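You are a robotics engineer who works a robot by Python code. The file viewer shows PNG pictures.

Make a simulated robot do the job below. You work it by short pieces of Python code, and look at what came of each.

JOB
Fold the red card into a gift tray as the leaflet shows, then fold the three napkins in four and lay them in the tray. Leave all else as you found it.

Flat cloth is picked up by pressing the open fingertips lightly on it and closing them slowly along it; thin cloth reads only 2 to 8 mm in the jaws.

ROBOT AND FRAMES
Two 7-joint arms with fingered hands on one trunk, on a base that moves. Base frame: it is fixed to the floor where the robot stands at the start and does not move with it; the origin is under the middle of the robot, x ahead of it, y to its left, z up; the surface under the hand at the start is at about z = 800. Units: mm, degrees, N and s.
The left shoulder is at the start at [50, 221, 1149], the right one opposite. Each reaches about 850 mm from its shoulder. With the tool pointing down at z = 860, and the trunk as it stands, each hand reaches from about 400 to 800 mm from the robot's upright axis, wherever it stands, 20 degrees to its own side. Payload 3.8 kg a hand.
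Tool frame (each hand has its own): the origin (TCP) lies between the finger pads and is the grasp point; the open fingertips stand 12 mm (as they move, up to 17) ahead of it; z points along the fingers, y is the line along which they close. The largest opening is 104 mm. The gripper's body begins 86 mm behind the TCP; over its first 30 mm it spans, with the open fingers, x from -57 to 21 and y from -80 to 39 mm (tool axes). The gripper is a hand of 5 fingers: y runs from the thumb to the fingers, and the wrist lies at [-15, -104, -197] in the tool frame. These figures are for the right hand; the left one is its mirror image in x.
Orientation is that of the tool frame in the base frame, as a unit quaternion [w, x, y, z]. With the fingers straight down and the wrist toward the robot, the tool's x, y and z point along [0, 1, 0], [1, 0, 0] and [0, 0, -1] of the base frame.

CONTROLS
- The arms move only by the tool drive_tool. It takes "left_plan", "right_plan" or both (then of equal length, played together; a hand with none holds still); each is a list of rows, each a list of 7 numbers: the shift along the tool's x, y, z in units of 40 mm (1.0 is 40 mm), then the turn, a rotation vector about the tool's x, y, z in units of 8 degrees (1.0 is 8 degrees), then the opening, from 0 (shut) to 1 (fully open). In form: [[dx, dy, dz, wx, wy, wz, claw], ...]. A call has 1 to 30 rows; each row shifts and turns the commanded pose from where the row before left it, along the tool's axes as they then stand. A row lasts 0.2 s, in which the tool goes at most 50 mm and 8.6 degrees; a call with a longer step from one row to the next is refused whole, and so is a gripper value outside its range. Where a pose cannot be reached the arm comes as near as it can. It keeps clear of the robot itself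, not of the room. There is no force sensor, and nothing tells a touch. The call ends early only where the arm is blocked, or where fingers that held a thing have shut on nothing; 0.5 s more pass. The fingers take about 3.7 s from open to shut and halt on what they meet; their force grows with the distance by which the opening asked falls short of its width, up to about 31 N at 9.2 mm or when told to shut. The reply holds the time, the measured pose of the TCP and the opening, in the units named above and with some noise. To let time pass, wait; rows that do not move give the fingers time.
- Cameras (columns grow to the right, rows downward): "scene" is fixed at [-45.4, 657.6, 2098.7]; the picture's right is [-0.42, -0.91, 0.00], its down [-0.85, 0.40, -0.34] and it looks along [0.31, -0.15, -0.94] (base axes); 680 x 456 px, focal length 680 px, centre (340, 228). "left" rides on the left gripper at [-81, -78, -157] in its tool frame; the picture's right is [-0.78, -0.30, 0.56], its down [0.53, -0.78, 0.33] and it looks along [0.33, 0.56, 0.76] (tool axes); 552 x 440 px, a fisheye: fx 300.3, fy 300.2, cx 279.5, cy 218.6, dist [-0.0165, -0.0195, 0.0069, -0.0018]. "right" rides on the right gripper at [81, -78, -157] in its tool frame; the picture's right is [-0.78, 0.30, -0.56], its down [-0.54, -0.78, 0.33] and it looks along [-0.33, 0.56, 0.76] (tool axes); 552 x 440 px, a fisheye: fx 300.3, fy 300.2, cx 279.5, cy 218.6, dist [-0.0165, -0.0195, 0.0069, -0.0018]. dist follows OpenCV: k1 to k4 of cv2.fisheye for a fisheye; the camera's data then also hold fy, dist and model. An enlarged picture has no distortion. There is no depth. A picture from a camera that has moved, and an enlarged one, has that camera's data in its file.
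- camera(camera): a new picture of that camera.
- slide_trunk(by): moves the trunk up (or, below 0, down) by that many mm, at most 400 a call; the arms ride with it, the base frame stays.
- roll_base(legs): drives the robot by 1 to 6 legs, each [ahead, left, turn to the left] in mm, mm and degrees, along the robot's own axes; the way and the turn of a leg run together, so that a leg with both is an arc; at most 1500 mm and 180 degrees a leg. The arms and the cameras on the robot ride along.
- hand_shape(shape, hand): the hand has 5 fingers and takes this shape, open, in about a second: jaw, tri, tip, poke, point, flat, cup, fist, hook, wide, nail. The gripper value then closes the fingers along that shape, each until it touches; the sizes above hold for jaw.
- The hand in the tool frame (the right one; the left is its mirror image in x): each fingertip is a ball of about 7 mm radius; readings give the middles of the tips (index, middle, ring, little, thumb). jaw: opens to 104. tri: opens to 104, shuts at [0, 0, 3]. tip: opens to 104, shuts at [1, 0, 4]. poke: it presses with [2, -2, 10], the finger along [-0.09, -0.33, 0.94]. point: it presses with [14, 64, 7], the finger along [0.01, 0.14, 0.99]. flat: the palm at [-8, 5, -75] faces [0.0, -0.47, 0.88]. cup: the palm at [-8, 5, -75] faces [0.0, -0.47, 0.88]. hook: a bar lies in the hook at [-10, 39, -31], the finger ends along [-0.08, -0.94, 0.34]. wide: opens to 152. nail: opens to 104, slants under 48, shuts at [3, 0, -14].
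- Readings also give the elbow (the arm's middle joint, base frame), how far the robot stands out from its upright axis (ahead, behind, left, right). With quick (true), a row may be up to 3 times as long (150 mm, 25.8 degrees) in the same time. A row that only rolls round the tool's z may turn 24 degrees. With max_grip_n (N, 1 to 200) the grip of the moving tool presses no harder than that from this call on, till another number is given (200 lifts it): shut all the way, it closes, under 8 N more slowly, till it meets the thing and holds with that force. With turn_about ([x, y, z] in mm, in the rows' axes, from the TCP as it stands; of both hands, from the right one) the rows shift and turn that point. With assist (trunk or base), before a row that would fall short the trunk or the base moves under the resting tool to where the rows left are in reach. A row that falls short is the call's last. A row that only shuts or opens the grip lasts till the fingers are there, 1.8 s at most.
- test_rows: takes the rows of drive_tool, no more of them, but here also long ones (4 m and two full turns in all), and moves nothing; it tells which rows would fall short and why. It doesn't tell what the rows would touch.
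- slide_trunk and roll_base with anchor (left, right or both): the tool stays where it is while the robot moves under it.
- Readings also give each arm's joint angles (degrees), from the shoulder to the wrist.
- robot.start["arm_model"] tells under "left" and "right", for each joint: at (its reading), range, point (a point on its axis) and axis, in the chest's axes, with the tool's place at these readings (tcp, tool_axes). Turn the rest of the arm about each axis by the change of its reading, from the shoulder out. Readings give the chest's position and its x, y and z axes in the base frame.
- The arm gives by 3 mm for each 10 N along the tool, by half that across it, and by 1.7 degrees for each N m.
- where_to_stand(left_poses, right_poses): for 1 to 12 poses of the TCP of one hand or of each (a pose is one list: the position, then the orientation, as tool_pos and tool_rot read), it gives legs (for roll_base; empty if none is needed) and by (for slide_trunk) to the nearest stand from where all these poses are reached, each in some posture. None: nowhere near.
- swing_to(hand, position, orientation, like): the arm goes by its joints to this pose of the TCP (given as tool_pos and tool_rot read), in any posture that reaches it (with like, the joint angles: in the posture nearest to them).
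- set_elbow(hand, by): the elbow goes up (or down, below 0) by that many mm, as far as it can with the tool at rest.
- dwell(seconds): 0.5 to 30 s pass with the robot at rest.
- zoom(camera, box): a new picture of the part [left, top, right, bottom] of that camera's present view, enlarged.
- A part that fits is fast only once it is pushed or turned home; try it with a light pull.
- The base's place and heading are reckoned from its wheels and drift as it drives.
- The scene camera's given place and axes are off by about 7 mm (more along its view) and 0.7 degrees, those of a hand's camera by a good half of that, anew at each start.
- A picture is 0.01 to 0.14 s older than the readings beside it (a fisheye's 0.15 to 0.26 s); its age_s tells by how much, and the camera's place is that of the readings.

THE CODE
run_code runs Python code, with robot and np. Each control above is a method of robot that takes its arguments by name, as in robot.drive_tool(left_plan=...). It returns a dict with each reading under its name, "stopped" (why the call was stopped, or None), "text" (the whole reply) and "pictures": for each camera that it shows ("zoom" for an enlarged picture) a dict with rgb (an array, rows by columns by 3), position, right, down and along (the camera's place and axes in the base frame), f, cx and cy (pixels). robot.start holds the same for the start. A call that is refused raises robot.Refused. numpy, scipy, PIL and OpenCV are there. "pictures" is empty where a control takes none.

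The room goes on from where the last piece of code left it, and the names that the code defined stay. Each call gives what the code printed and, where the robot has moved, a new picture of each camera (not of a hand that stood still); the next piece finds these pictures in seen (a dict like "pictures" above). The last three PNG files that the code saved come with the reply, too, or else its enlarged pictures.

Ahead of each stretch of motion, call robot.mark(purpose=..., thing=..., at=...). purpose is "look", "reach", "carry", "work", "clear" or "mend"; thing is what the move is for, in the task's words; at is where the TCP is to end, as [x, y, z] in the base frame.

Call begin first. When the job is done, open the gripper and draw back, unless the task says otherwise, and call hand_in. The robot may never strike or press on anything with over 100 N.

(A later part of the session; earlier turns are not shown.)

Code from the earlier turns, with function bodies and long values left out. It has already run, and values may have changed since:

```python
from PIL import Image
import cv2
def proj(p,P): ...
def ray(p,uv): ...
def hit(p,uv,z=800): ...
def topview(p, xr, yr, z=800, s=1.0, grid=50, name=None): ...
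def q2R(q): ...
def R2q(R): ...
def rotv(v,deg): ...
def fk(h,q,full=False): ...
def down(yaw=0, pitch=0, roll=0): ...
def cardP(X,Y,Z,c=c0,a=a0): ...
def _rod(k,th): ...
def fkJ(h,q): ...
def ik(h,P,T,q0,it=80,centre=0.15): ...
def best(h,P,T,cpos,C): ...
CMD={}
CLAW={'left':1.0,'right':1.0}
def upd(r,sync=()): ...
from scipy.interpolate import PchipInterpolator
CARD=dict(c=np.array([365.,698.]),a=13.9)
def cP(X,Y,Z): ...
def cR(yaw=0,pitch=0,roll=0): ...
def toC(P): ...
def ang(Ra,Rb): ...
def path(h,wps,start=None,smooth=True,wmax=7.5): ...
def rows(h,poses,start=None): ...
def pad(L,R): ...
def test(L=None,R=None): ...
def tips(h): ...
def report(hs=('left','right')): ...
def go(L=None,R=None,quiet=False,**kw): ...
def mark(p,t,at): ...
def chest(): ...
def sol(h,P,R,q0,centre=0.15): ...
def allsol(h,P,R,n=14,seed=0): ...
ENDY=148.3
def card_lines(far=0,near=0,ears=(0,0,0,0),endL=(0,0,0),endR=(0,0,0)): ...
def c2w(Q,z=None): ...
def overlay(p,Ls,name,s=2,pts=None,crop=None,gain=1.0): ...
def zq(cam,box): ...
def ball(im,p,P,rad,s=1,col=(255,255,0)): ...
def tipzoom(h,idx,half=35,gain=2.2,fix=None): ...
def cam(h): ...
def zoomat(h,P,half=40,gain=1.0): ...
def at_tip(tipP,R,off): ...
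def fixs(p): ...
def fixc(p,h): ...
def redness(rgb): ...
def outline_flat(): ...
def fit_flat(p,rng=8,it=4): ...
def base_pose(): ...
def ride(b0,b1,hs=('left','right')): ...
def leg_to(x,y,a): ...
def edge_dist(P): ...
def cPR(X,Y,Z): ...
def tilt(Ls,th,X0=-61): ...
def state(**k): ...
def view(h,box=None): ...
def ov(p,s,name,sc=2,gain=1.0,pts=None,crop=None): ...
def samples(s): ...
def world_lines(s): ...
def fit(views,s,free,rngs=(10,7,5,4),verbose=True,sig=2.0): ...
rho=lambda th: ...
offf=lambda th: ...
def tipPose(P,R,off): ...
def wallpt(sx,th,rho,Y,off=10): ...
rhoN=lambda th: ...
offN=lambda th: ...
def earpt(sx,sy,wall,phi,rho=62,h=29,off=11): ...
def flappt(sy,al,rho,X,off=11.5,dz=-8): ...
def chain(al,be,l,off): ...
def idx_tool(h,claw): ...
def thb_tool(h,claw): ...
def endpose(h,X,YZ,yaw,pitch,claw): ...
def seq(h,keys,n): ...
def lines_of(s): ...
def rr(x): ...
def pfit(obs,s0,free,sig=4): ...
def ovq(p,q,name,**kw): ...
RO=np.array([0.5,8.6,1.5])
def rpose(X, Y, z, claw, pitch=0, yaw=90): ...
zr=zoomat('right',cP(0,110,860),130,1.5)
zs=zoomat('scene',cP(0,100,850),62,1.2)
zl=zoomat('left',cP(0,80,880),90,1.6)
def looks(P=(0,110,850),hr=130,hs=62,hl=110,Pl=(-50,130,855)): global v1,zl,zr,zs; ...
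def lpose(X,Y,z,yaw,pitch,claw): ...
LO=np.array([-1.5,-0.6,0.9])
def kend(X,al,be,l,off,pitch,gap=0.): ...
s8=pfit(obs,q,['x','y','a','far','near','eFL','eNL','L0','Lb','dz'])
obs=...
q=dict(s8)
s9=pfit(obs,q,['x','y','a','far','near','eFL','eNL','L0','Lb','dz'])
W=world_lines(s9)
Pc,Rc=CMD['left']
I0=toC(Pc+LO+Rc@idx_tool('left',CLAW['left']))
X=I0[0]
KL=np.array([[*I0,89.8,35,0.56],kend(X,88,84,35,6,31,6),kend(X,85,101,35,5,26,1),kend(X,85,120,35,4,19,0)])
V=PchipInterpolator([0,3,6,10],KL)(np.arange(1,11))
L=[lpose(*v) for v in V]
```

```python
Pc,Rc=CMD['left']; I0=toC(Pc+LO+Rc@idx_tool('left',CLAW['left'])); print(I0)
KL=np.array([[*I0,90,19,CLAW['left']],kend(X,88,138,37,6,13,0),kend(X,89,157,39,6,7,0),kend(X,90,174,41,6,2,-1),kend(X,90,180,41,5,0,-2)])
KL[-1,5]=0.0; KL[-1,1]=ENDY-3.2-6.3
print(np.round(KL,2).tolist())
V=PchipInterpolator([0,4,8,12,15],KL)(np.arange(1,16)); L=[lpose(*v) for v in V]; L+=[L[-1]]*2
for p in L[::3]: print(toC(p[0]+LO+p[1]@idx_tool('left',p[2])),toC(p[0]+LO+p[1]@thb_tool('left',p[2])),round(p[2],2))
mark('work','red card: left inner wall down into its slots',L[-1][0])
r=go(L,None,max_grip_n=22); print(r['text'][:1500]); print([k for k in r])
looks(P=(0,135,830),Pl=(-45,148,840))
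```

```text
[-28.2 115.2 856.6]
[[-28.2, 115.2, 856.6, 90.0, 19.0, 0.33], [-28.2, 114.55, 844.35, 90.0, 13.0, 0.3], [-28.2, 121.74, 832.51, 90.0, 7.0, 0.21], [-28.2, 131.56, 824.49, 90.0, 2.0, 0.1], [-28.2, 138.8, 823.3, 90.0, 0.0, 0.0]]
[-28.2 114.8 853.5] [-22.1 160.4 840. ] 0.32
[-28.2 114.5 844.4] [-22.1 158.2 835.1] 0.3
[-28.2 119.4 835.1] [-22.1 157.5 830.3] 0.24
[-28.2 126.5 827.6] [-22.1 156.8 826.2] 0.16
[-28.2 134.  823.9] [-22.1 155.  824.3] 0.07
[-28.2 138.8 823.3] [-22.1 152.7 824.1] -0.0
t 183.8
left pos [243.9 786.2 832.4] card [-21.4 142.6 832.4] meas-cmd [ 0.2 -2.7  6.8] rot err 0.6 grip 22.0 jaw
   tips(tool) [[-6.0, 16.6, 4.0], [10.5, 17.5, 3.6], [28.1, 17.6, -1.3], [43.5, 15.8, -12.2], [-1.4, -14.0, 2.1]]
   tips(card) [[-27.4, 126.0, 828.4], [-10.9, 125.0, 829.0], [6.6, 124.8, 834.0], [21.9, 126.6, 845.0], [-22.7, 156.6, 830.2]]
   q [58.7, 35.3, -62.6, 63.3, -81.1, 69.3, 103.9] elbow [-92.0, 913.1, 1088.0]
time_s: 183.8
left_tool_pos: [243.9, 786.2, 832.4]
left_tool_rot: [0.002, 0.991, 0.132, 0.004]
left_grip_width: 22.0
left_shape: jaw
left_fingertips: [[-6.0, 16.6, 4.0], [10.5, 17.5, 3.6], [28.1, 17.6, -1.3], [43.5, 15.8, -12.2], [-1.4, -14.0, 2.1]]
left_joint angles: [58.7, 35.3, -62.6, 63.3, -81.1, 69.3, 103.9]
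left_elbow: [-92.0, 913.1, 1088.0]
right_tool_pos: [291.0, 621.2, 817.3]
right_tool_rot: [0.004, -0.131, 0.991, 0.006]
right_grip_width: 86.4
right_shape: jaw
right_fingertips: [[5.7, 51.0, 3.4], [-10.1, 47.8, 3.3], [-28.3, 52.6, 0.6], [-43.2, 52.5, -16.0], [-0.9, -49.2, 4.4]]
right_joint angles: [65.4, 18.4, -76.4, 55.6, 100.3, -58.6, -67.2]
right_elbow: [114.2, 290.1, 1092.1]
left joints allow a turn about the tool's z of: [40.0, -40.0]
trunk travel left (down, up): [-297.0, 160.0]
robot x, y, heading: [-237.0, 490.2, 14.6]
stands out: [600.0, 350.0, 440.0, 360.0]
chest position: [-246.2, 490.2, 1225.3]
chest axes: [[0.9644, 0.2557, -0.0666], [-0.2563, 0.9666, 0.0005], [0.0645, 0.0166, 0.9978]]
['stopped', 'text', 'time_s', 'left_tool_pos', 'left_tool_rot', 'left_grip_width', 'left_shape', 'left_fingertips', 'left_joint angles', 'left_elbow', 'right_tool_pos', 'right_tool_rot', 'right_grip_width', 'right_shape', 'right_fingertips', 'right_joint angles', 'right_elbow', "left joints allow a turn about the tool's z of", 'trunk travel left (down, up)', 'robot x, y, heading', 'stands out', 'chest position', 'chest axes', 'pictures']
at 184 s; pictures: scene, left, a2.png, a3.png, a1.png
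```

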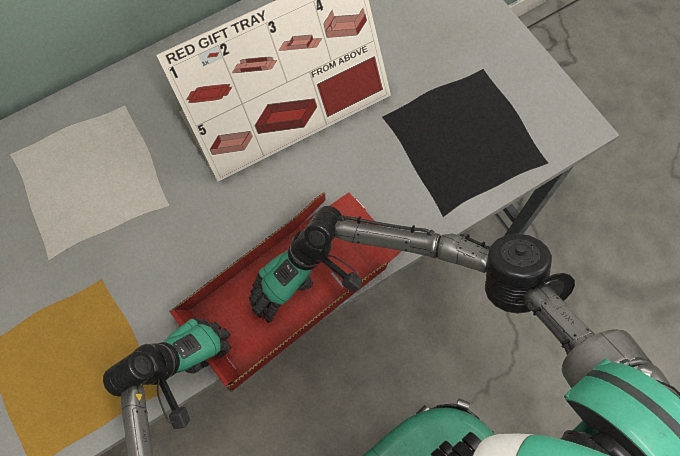

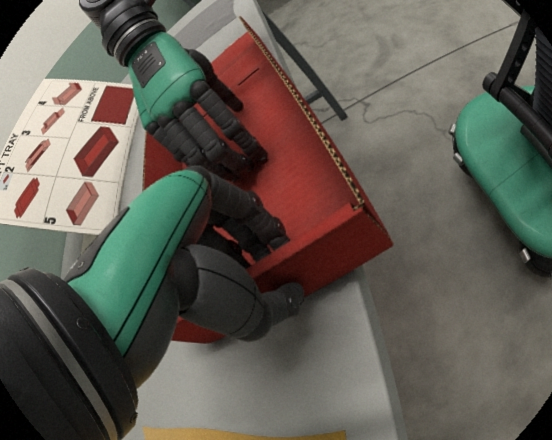

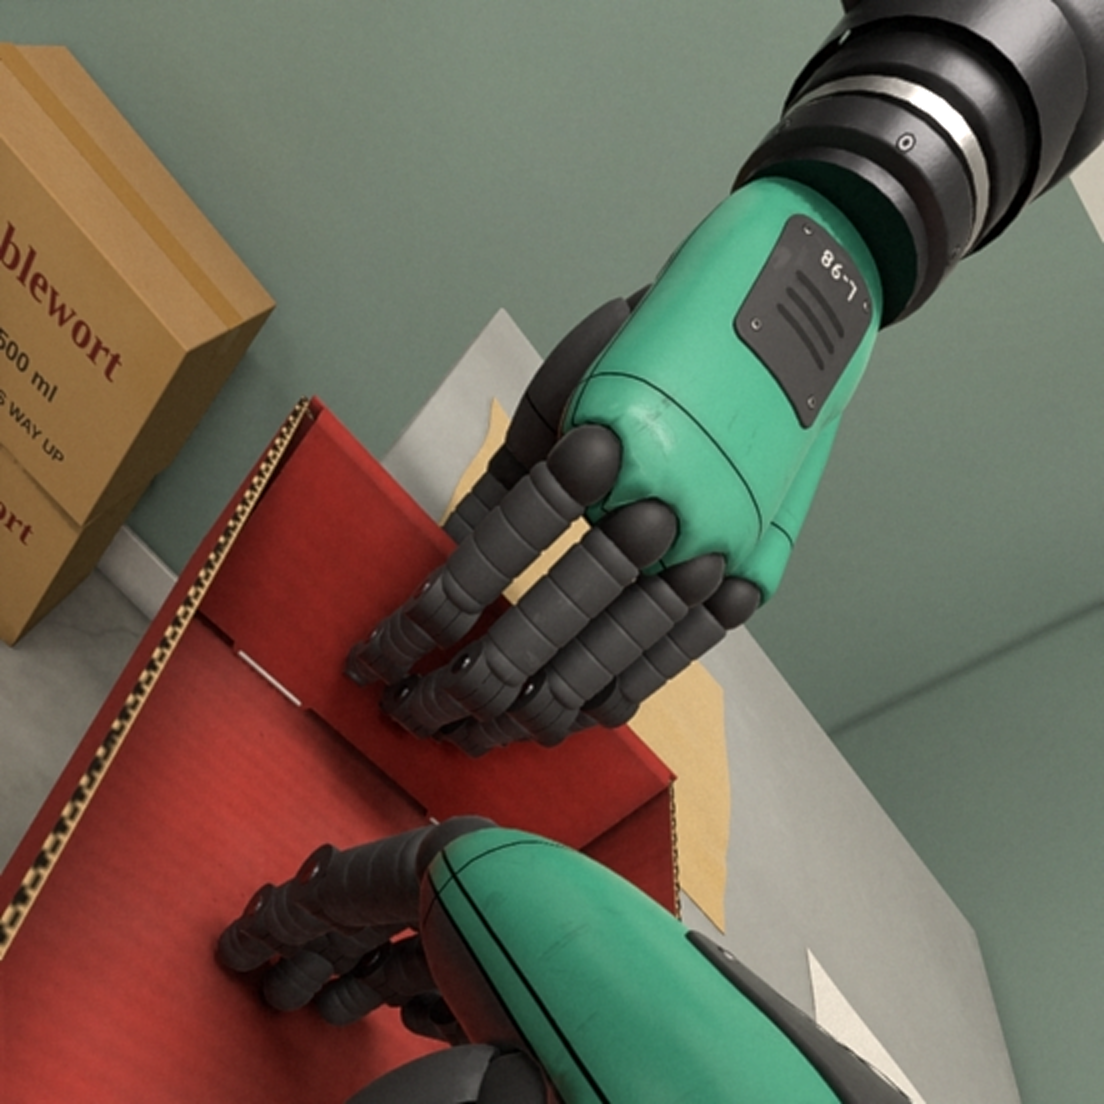

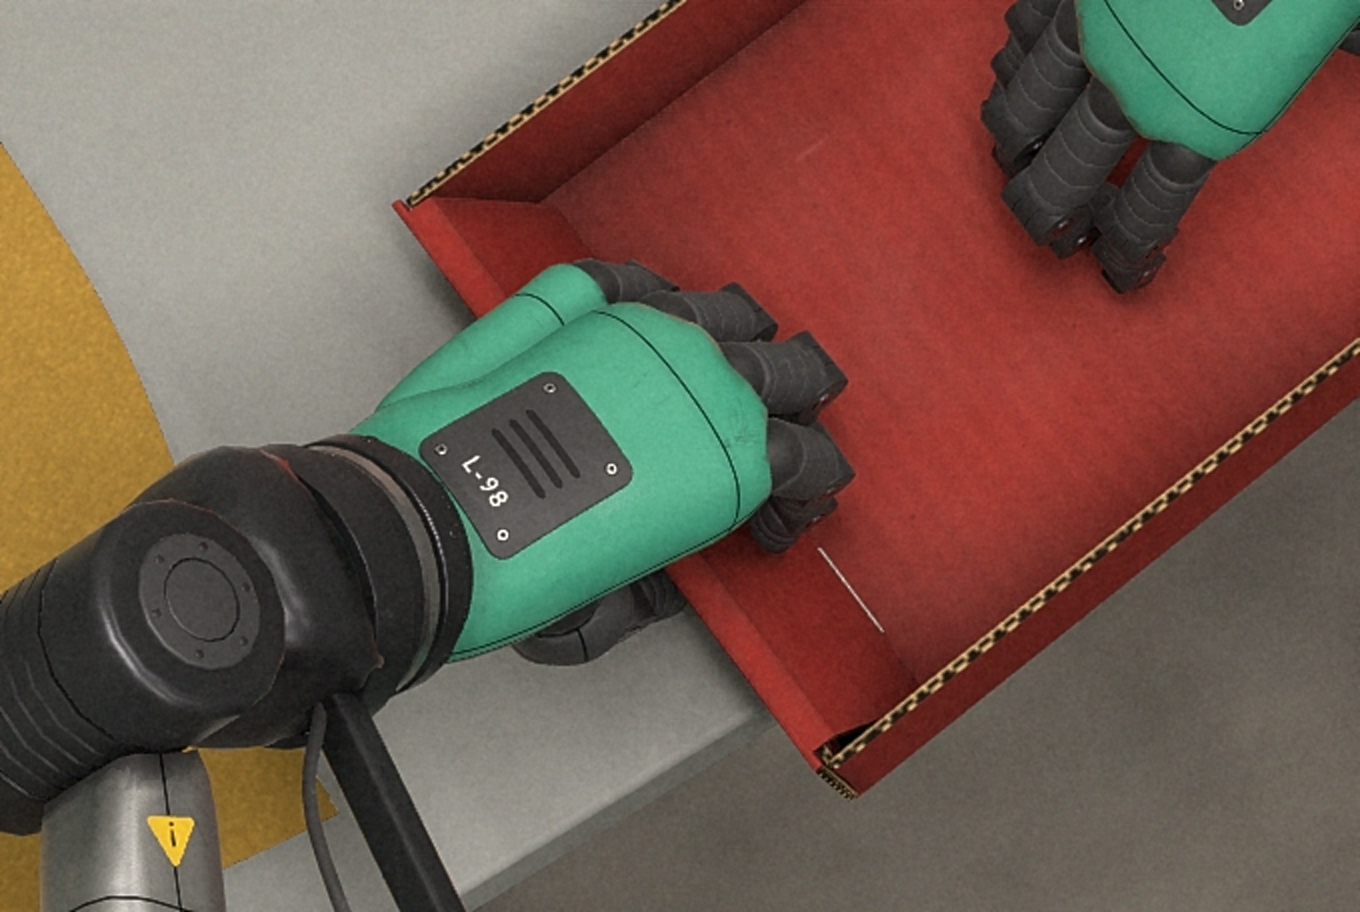

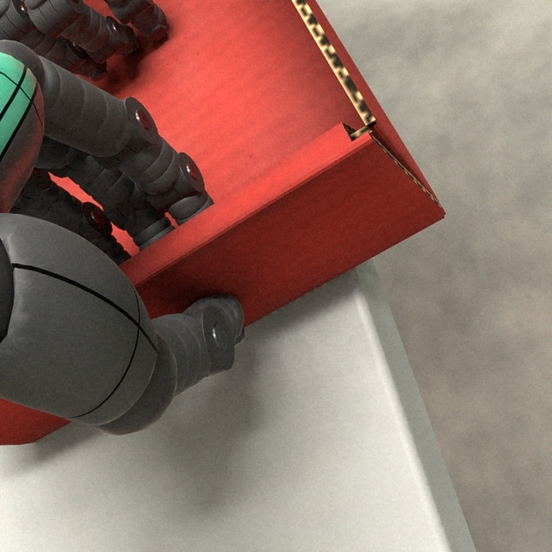

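```python
z=zoomat('right',cP(-50,135,805),45,2.0); Image.fromarray(cv2.resize(z['rgb'],None,fx=2,fy=2,interpolation=cv2.INTER_CUBIC)).save('a2.png')
obs=[(zr,(8,1),(305,402),2),(zr,(12,10),(199,609),2),(zr,(12,8),(235,652),2),(zr,(12,7),(302,708),2),(zr,(11,1),(677,777),2),(zr,(11,2),(315,398),2),
 (zs,(5,1),(411,202),2),(zs,(11,1),(397,204),2),(zs,(12,1),(550,203),2),(zs,(11,2),(816,765),2),(zs,(8,1),(831,764),2),(zs,(12,7),(820,548),2),(zs,(12,8),(885,633),2),(zs,(11,3),(856,797),2),
 (zl,(8,1),(371,124),1),(zl,(11,2),(369,136),1),(zl,(11,3),(444,214),1)]
q=dict(s9); q.update(L0=88,Lb=170,far=89,near=89)
s10=pfit(obs,q,['x','y','a','far','near','L0','Lb','dz'])
W=world_lines(s10)
for k in (3,11,12): print(toC(W[k]).tolist())
ovq(zs,s10,'a3.png',pts=tips('left'))
```

```text
{'x': 302.9, 'y': 656.5, 'a': 15.6, 'far': 91.5, 'near': 89.6, 'L0': 89.9, 'Lb': 157.6, 'dz': 0.2} [-1.2 -3.4  0.4  0.5 -0.8 -0.1]
[[-0.8, 1.5], [-1.0, -4.3], [1.6, -1.5], [2.4, 0.0], [-0.3, 1.9], [0.0, -0.1], [-0.5, 0.3], [-0.0, 0.1], [0.5, -0.0], [0.5, 0.2], [0.0, 0.4], [-1.9, -2.5], [-0.1, -0.1], [0.5, 0.0], [0.3, 0.9], [-0.4, -0.4], [0.1, -0.6]]
[[-65.3, 141.8, 800.2], [-65.3, 145.8, 800.2], [-27.8, 145.8, 800.2], [-27.8, 141.8, 800.2], [-65.3, 141.8, 800.2]]
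[[90.2, 150.3, 800.2], [90.2, 150.4, 864.7], [-88.8, 150.2, 864.7], [-88.8, 150.1, 800.2]]
[[86.7, 144.5, 865.8], [83.5, 121.4, 810.1], [63.7, 121.4, 810.1], [62.7, 120.3, 807.3], [31.7, 120.2, 807.3], [30.7, 121.4, 810.1], [-29.3, 121.3, 810.1], [-30.3, 120.2, 807.3], [-61.3, 120.1, 807.3], [-62.3, 121.3, 810.1], [-82.1, 121.3, 810.1], [-85.3, 144.3, 865.8], [86.7, 144.5, 865.8]]
at 184 s; pictures: a2.png, a3.png
```

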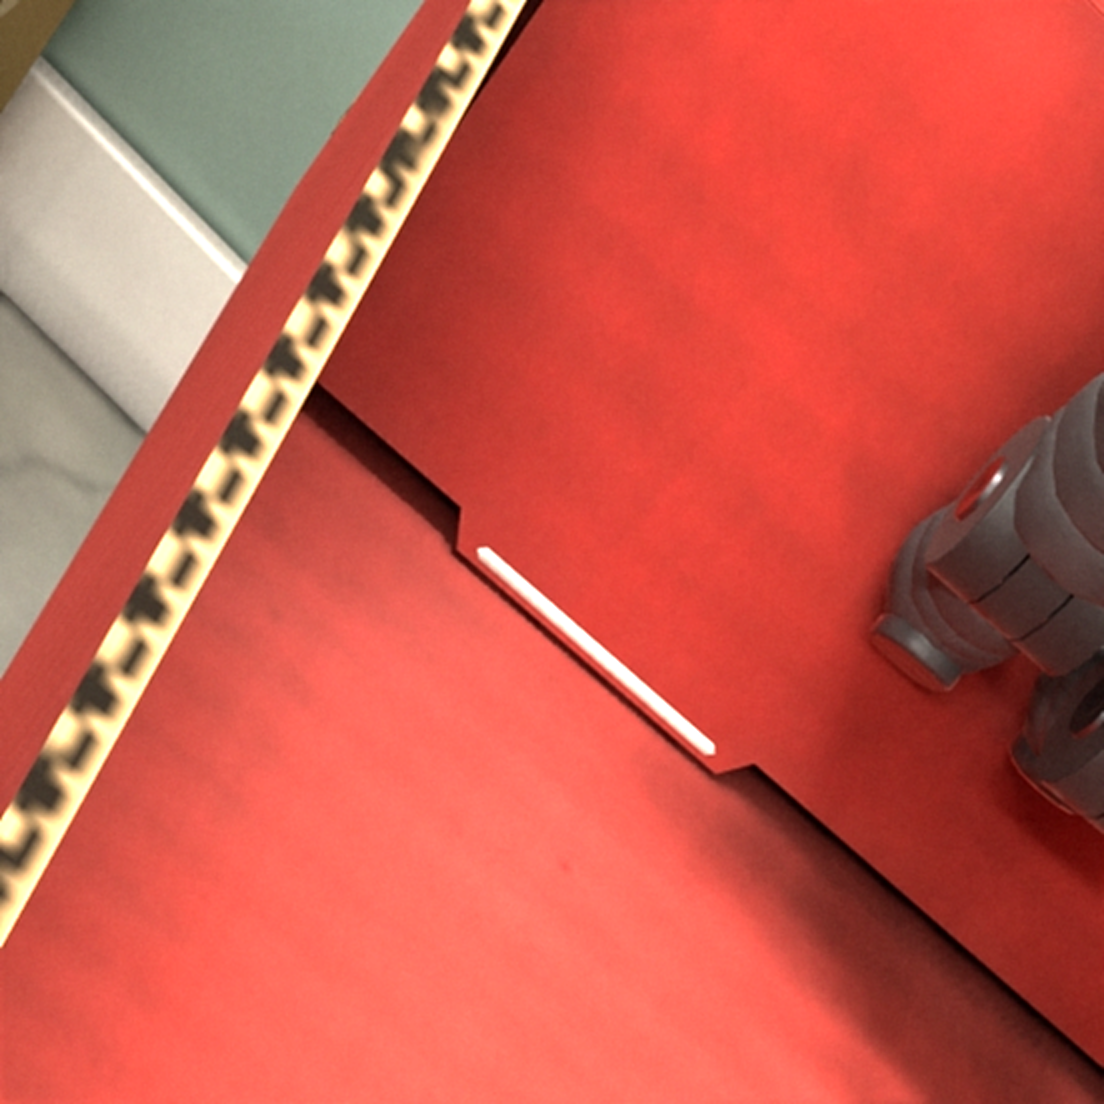

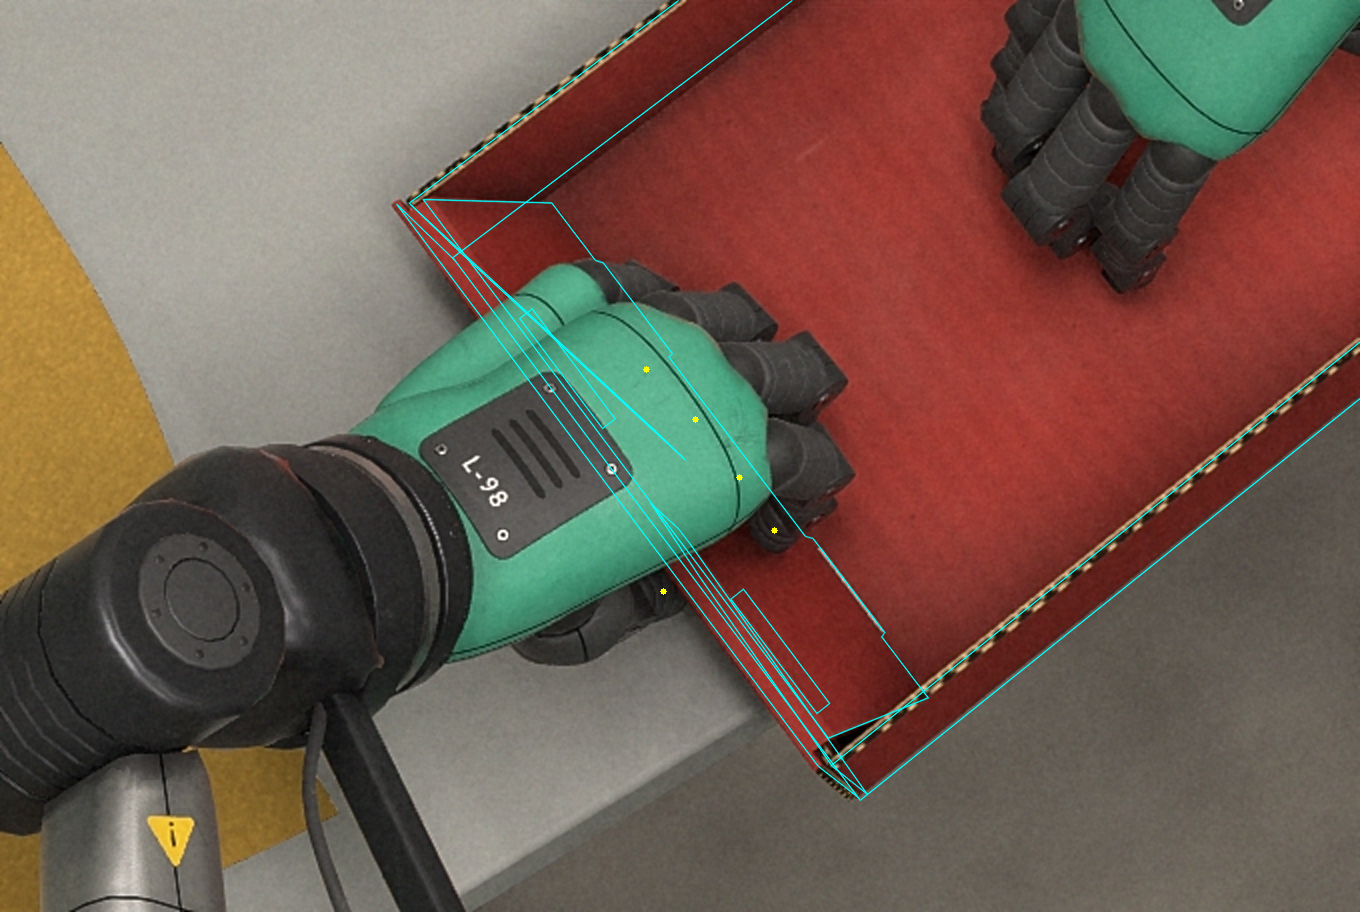

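```python
Pc,Rc=CMD['left']
L=path('left',[(Pc+[0,0,7.0],Rc,0.0,3),(None,None,0.0,5,4)])
r=go(L,None,max_grip_n=200)
z=zoomat('right',cP(-50,135,805),45,2.0); Image.fromarray(cv2.resize(z['rgb'],None,fx=2,fy=2,interpolation=cv2.INTER_CUBIC)).save('a2.png')
zs=zoomat('scene',cP(0,135,830),62,1.2); Image.fromarray(cv2.resize(zs['rgb'],None,fx=2,fy=2,interpolation=cv2.INTER_CUBIC)).save('a3.png')
print(r['text'][:300])
```

```text
t 185.4
left pos [242.7 787.1 833.8] card [-22.3 143.8 833.8] meas-cmd [-1.  -1.8  1.2] rot err 0.5 grip 16.8 jaw
   tips(tool) [[-3.6, 16.4, 3.6], [11.6, 16.5, 4.4], [26.8, 15.5, -0.3], [43.1, 12.6, -12.1], [-0.3, -12.0, 1.8]]
   tips(card) [[-26.0, 127.4, 830.2], [-10.8, 127.2, 829.5], [4.4, 128.1, 834.2], [20.7, 130.9, 846.1], [-22.5, 155.8, 832.0]]
   q [58.7, 35.7, -62.6, 63.9, -81.1, 69.6, 104.2] elbow [-92.9, 914.1, 1088.0]
time_s: 185.4
left_tool_pos: [242.7, 787.1, 833.8]
left_tool_rot: [0.001, 0.991, 0.131, 0.002]
left_grip_width: 16.8
left_shape: jaw
left_fingertips: [[-3.6, 16.4, 3.6], [11.6, 16.5, 4.4], [26.8, 15.5, -0.3], [43.1, 12.6, -12.1], [-0.3, -12.0, 1.8]]
left_joint angles: [58.7, 35.7, -62.6, 63.9, -81.1
at 185 s; pictures: scene, left, a2.png, a3.png
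```

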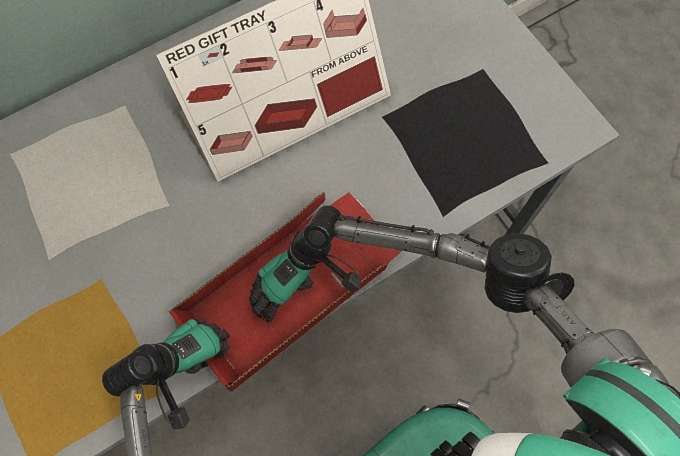

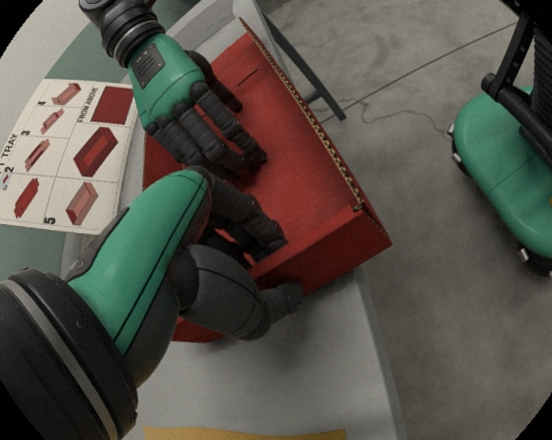

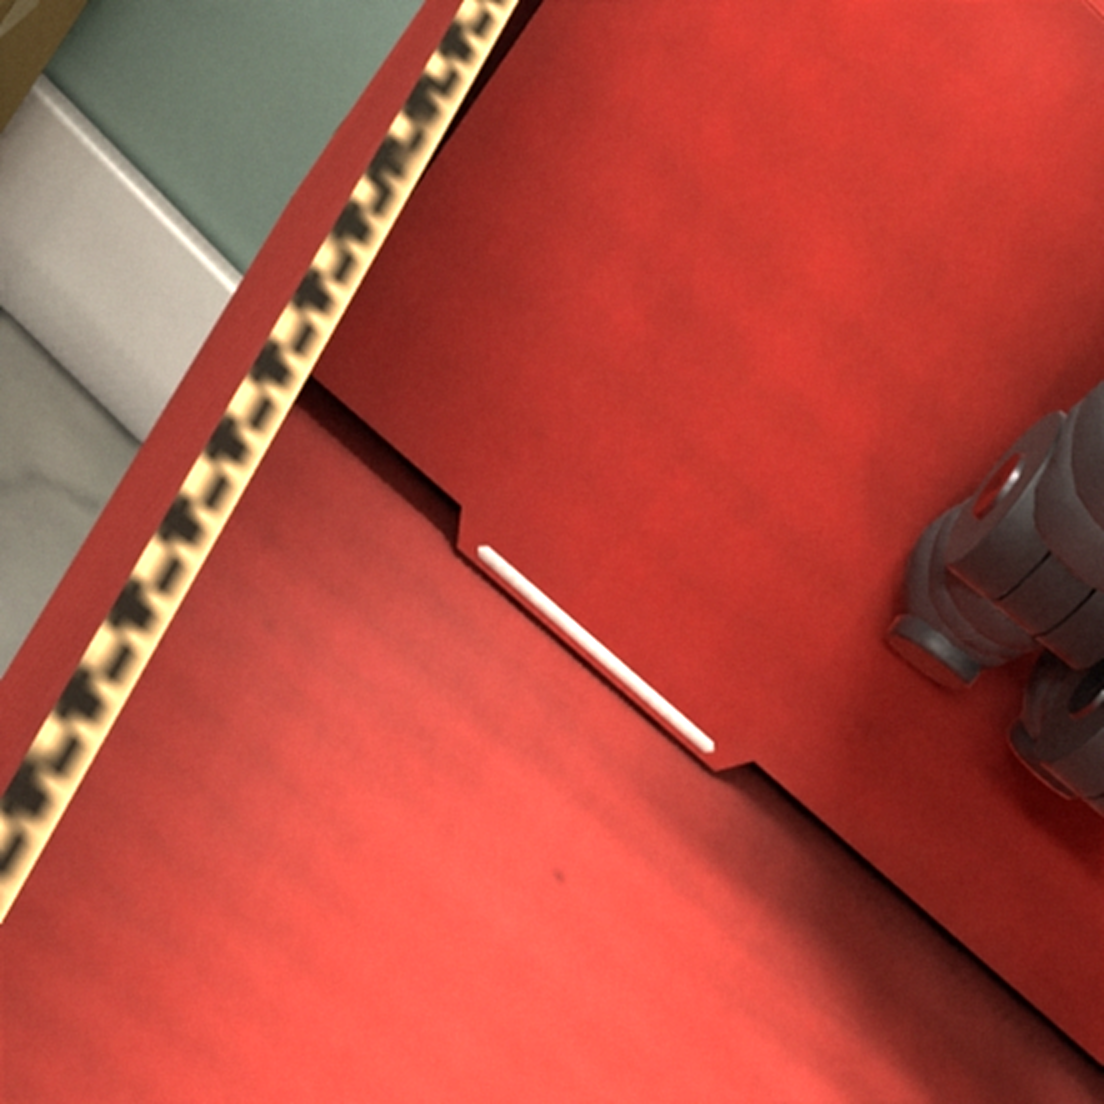

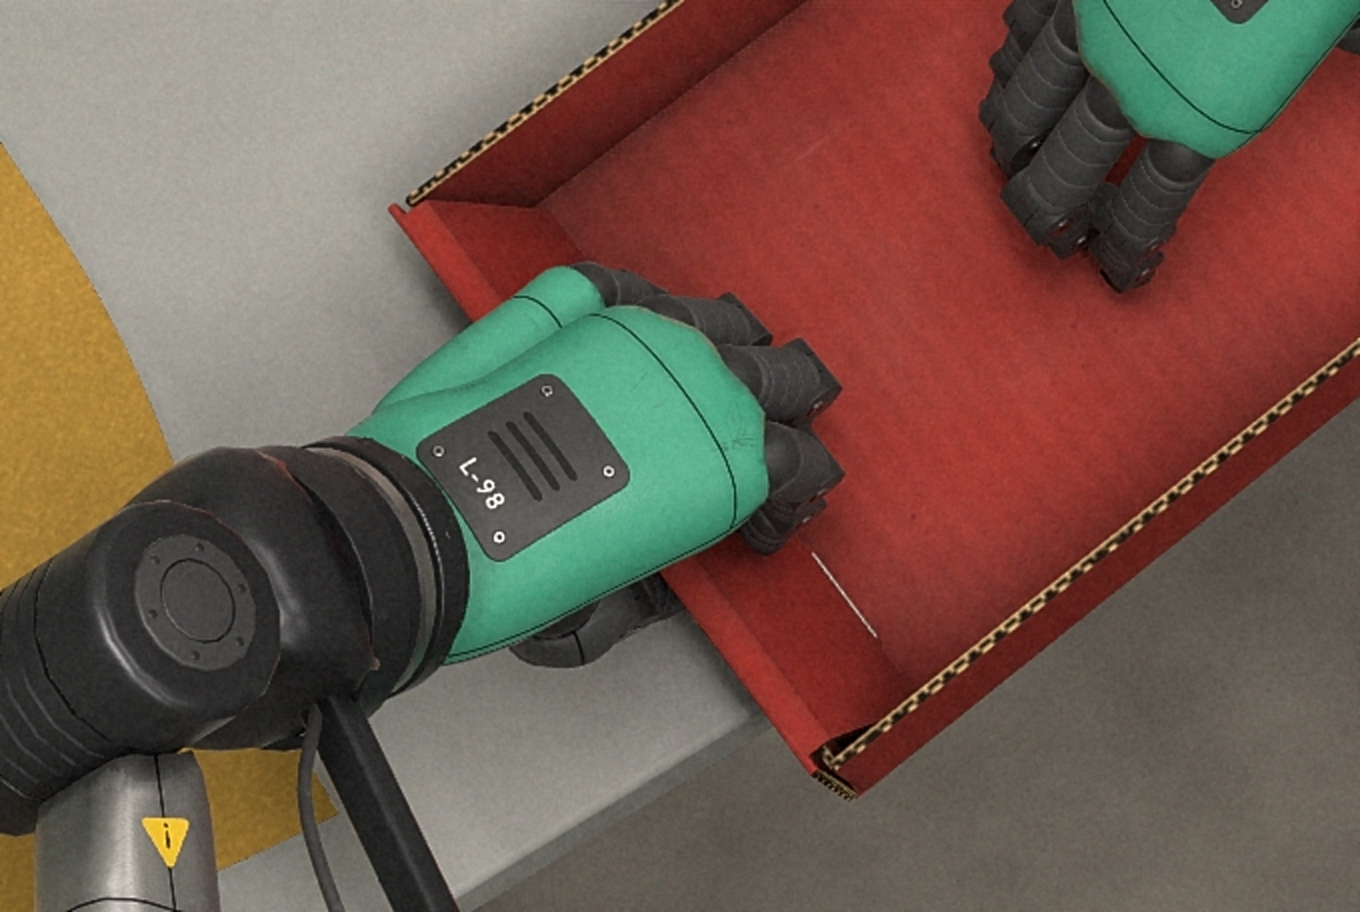

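```python
def ltcp(X,Y,z,pitch=0,yaw=-90): return cP(X,Y,z)-LO, cR(yaw,pitch)
L=path('left',[(*ltcp(-22,141.5,833.5),0.25,5,3),(*ltcp(-22,139,816.5),0.28,6,3),(*ltcp(-22,143,817.5,3),0.1,5,4),(*ltcp(-22,146.5,818.5,9),0.0,5,4),(None,None,0.0,5,2)])
r=go(L,None)
def tabs():
    z=zoomat('right',cP(-30,135,805),70,2.0); Image.fromarray(cv2.resize(z['rgb'],None,fx=2,fy=2,interpolation=cv2.INTER_CUBIC)).save('a2.png')
    zs=zoomat('scene',cP(0,135,830),62,1.2); Image.fromarray(cv2.resize(zs['rgb'],None,fx=2,fy=2,interpolation=cv2.INTER_CUBIC)).save('a3.png')
tabs(); print([k for k in r if 'left' not in k and 'right' not in k])
```

```text
t 189.1
left pos [242.  790.6 816.3] card [-22.  147.3 816.3] meas-cmd [-1.7  0.2 -1.3] rot err 0.5 grip 11.2 jaw
   tips(tool) [[-11.4, 11.2, 3.2], [9.7, 12.3, 2.3], [26.8, 12.5, -1.3], [40.9, 14.3, -12.2], [-2.7, -7.2, 0.7]]
   tips(card) [[-33.4, 135.8, 814.8], [-12.3, 134.9, 815.9], [4.8, 135.2, 819.6], [18.8, 135.1, 830.7], [-24.7, 154.4, 814.5]]
   q [54.7, 34.5, -58.2, 57.3, -73.8, 69.6, 94.2] elbow [-98.9, 908.0, 1074.0]
['stopped', 'text', 'time_s', 'robot x, y, heading', 'stands out', 'chest position', 'chest axes', 'pictures']
at 189 s; pictures: scene, left, a2.png, a3.png
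```

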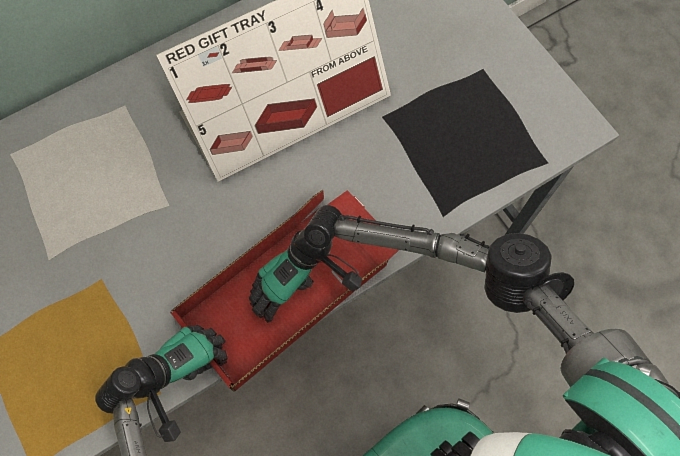

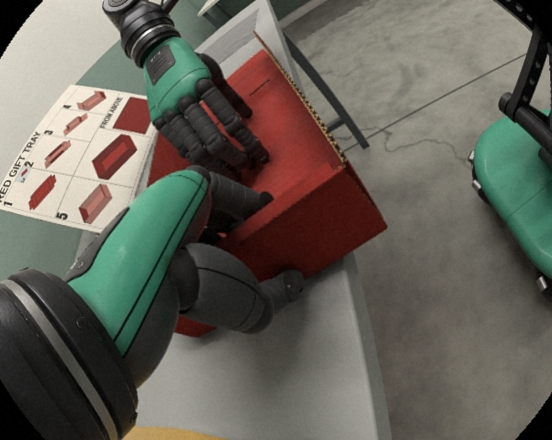

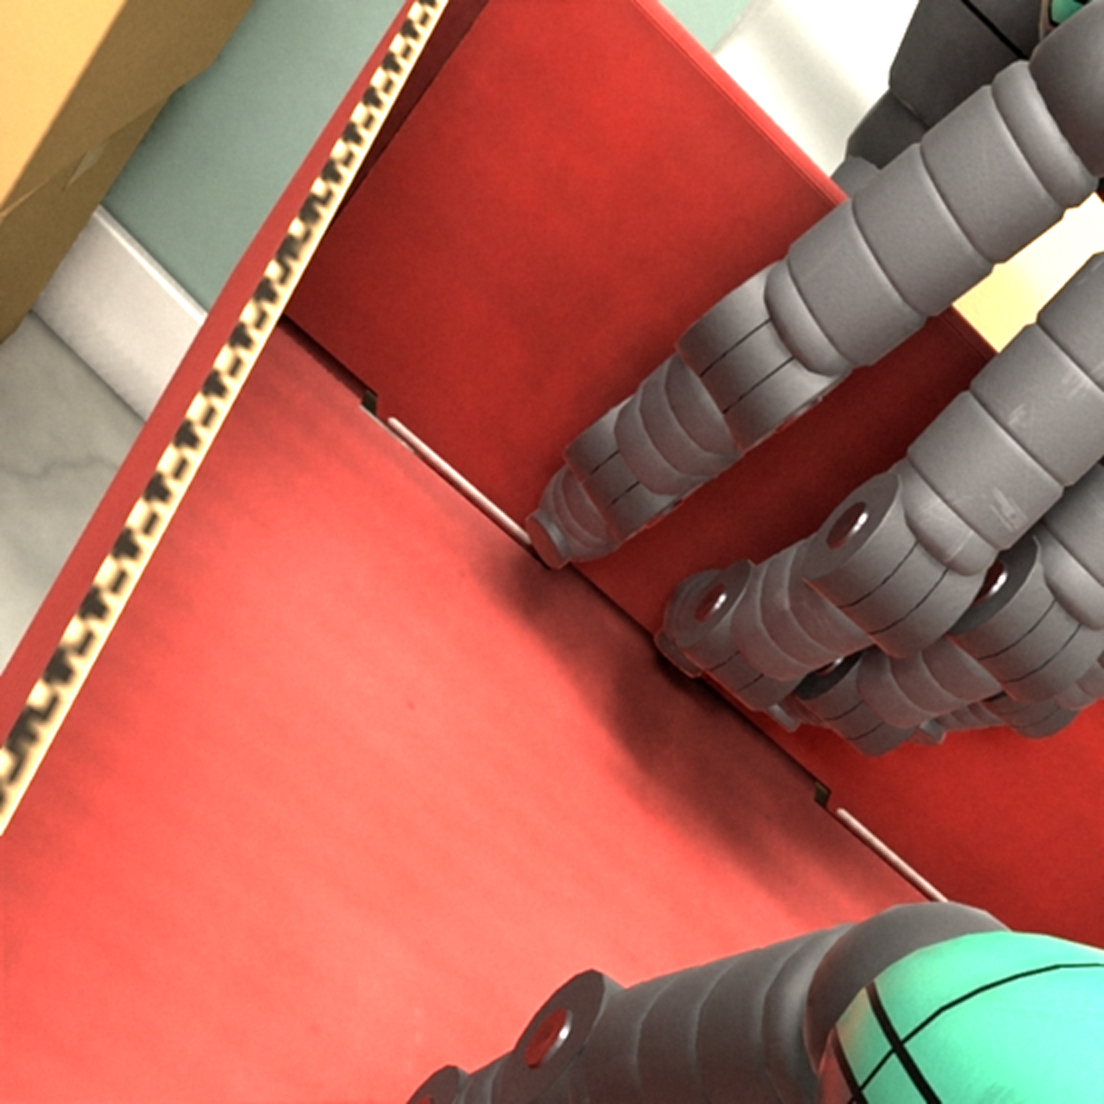

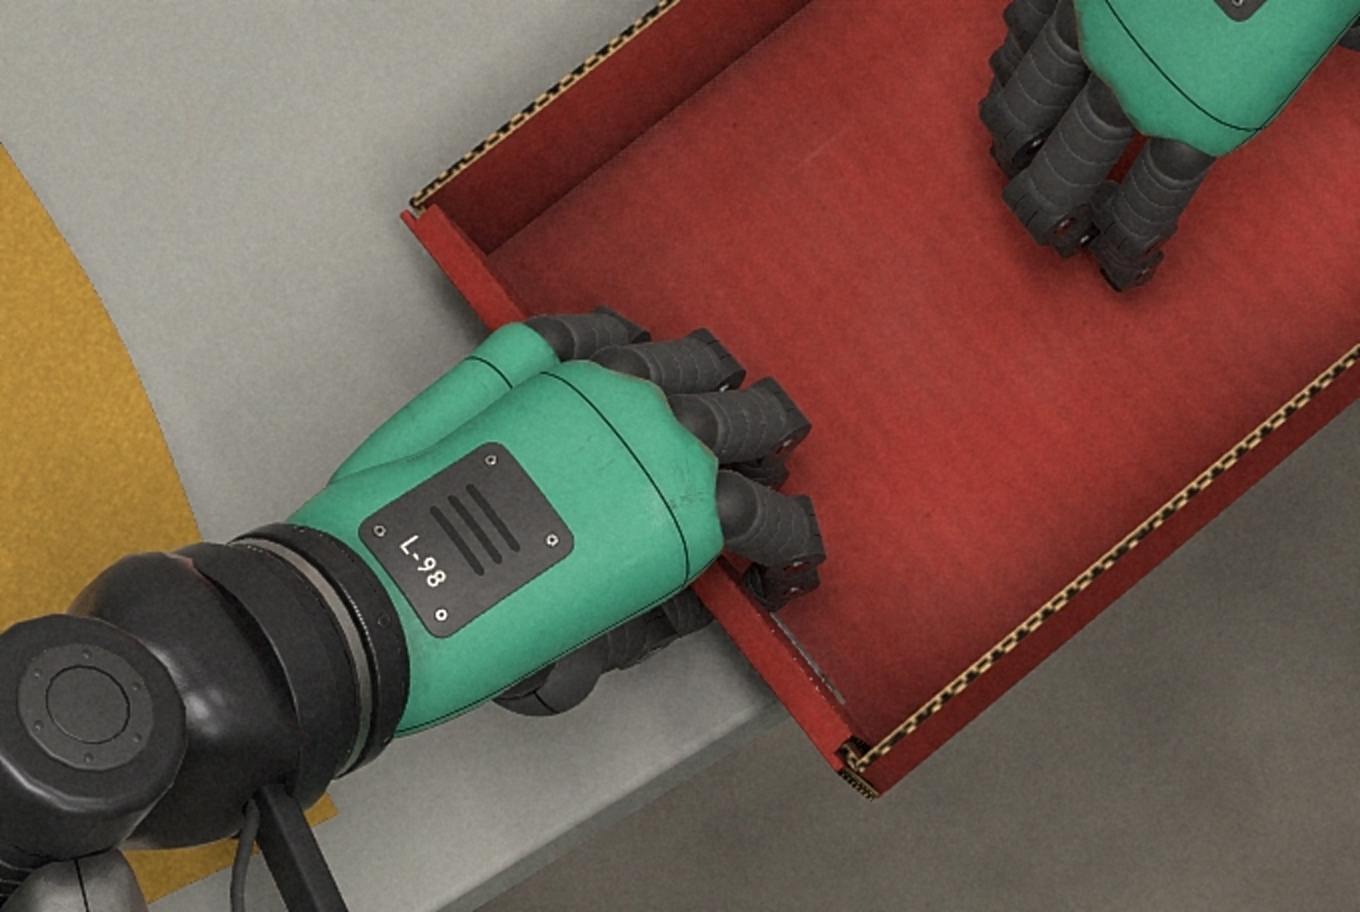

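```python
z=zoomat('right',cP(-52,141,803),22,2.0); z2=zoomat('right',cP(40,141,803),22,2.0)
Image.fromarray(np.hstack([z['rgb'],z2['rgb']])).save('a2.png')
z=zoomat('left',cP(-75,147,860),45,1.6); z2=zoomat('right',cP(-80,145,862),25,1.6)
Image.fromarray(np.hstack([z['rgb'],z2['rgb']])).save('a1.png')
```

```text
at 189 s; pictures: a2.png, a1.png
```

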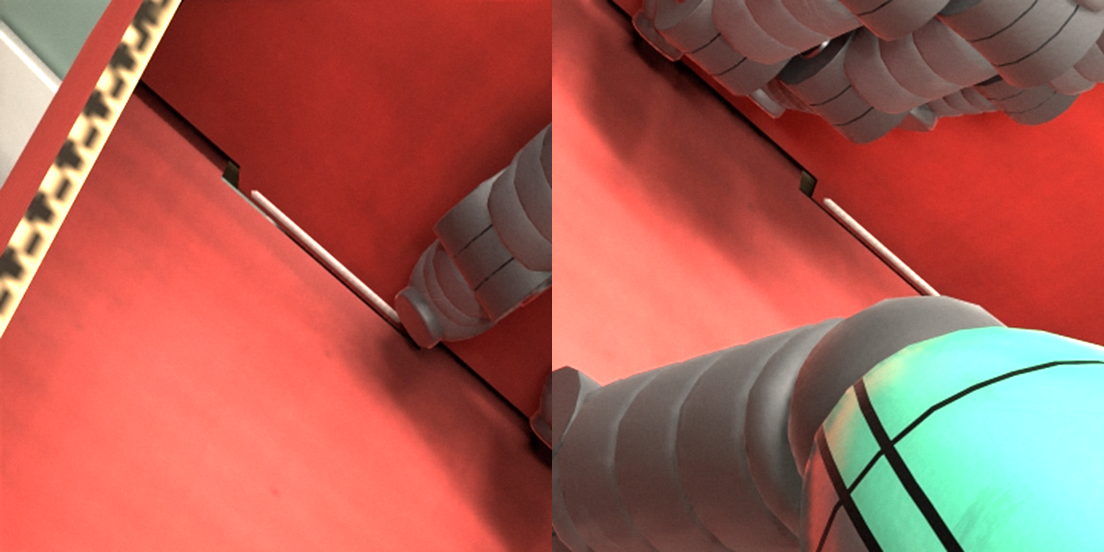

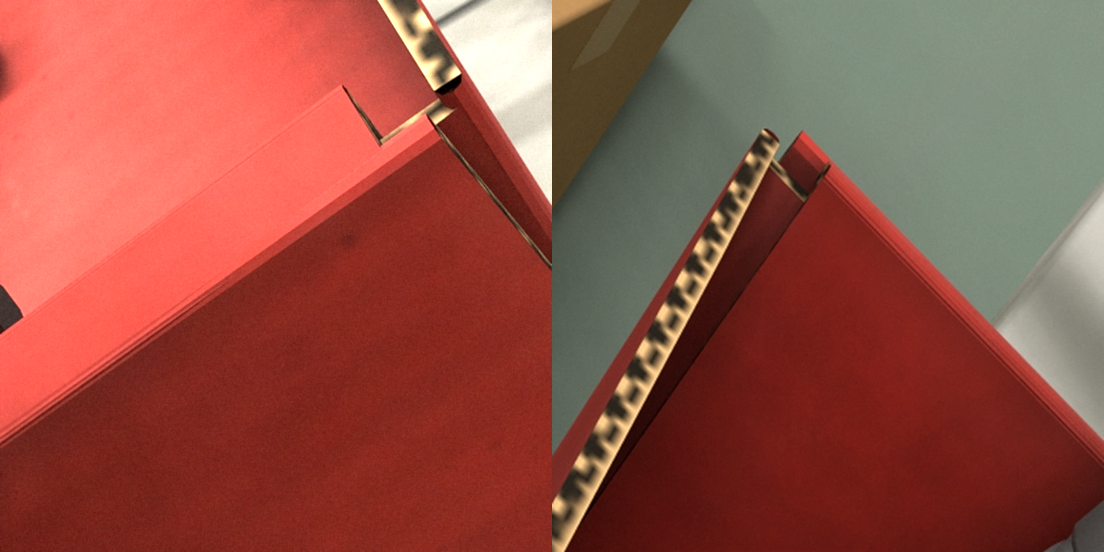

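```python
L=path('left',[(*ltcp(-22,146.5,811.5,-2),0.0,3,4),(None,None,0.0,5,1)])
r=go(L,None)
def tabz():
    z=zoomat('right',cP(-52,141,803),22,2.0); z2=zoomat('right',cP(40,141,803),22,2.0)
    Image.fromarray(np.hstack([z['rgb'],z2['rgb']])).save('a2.png')
tabz(); print(r['text'][-400:])
```

```text
t 190.3
left pos [242.7 790.4 815.4] card [-21.4 147.  815.4] meas-cmd [-1.   0.   4.8] rot err 0.4 grip 11.9 jaw
   tips(tool) [[-6.6, 11.1, 3.2], [11.4, 11.8, 0.8], [26.6, 12.5, -2.3], [42.7, 13.8, -12.9], [-1.6, -6.8, 0.5]]
   tips(card) [[-28.0, 136.0, 811.7], [-10.0, 135.2, 814.2], [5.2, 134.4, 817.4], [21.2, 132.7, 828.1], [-23.0, 153.8, 815.1]]
   q [58.6, 34.4, -64.2, 61.9, -82.9, 68.1, 104.1] elbow [-89.8, 909.1, 1084.9]
18.5, -76.2, 55.6, 100.4, -58.5, -67.5]
right_elbow: [114.0, 290.0, 1091.9]
left joints allow a turn about the tool's z of: [40.0, -40.0]
trunk travel left (down, up): [-297.0, 160.0]
robot x, y, heading: [-237.0, 490.3, 14.7]
stands out: [600.0, 350.0, 440.0, 360.0]
chest position: [-245.6, 490.7, 1225.4]
chest axes: [[0.9644, 0.2557, -0.0672], [-0.2563, 0.9666, 0.0001], [0.0649, 0.0172, 0.9977]]
at 190 s; pictures: scene, left, a2.png
```

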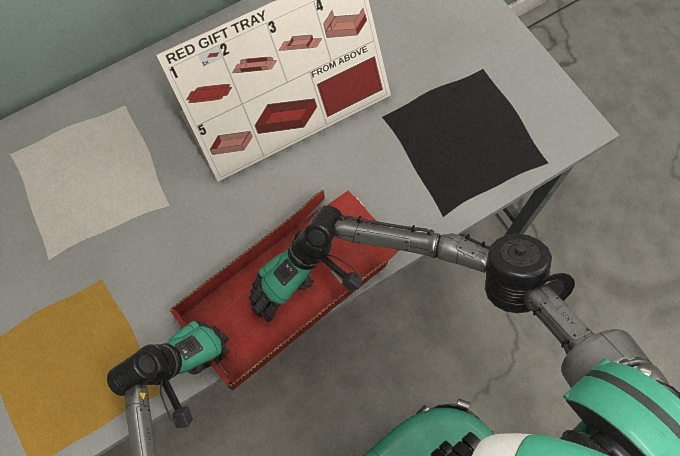

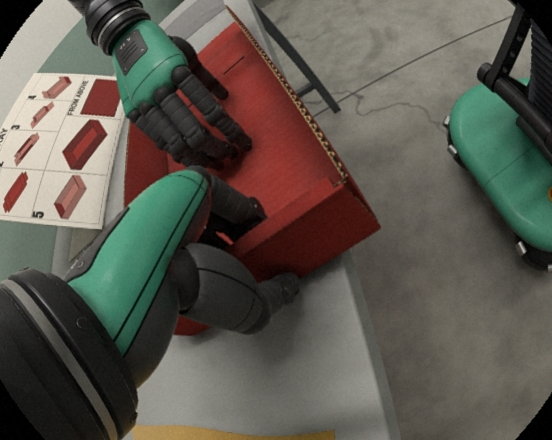

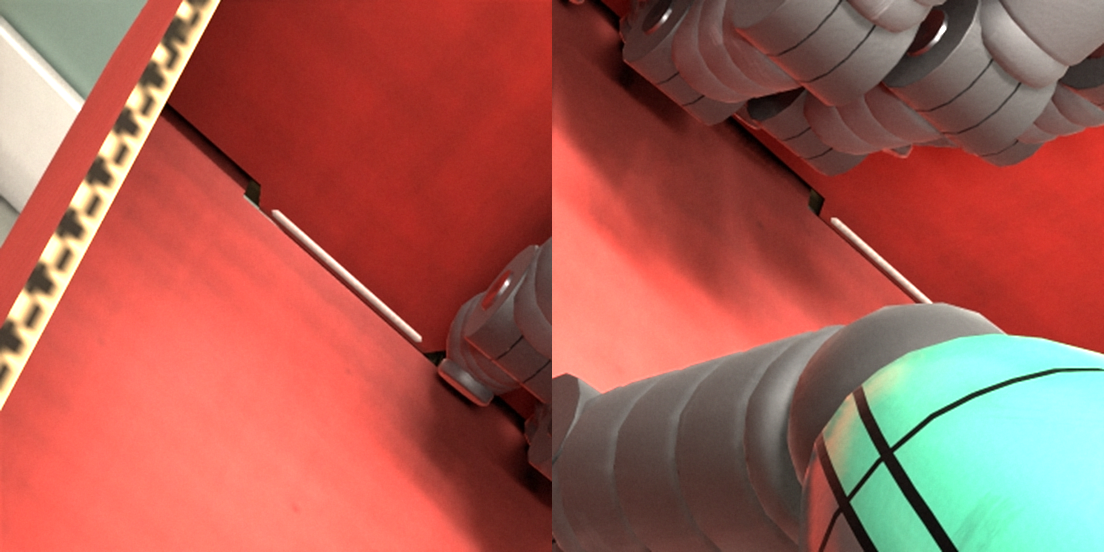

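```python
Pc,Rc=CMD['right']; m0=toC(Pc+Rc@np.array([-11,0.85*52+7,4.])-RO); print(m0)
for yaw,pit in ((90,10),(75,12),(65,15)):
    K=np.array([[*m0,0.85,0,89.4],[m0[0]+4,m0[1]+3,835,0.85,2,87],[45,85,888,0.85,pit-3,yaw+4],[66,142,888,0.85,pit,yaw]])
    V=PchipInterpolator([0,2,5,8],K)(np.arange(1,9)); Rr=[rpose(*v) for v in V]
    test(None,Rr+[rpose(66,142,862,0.85,pit,yaw)])
```

```text
[-11.8  12.4 804.5]
test 9 rows: right hand would fall short: row 5, 6, 7, 9 (row 5: the arm is stretched; short by 15.0 mm and 1.0 degrees; the last pose is in reach with the trunk moved by -200.0 mm; with assist the robot looks for a place from which the rows are in reach)
right fingertips at the last pose, as now bent (base frame): [[311.0, 813.0, 864.0], [329.0, 813.0, 864.0], [344.0, 822.0, 867.0], [359.0, 824.0, 884.0], [345.0, 718.0, 847.0]]
test 9 rows: every row is in reach
right fingertips at the last pose, as now bent (base frame): [[311.0, 817.0, 864.0], [328.0, 813.0, 865.0], [345.0, 818.0, 868.0], [360.0, 814.0, 884.0], [319.0, 717.0, 844.0]]
test 9 rows: every row is in reach
right fingertips at the last pose, as now bent (base frame): [[311.0, 820.0, 864.0], [327.0, 813.0, 864.0], [344.0, 815.0, 868.0], [358.0, 808.0, 884.0], [301.0, 721.0, 839.0]]
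at 190 s; pictures: scene
```

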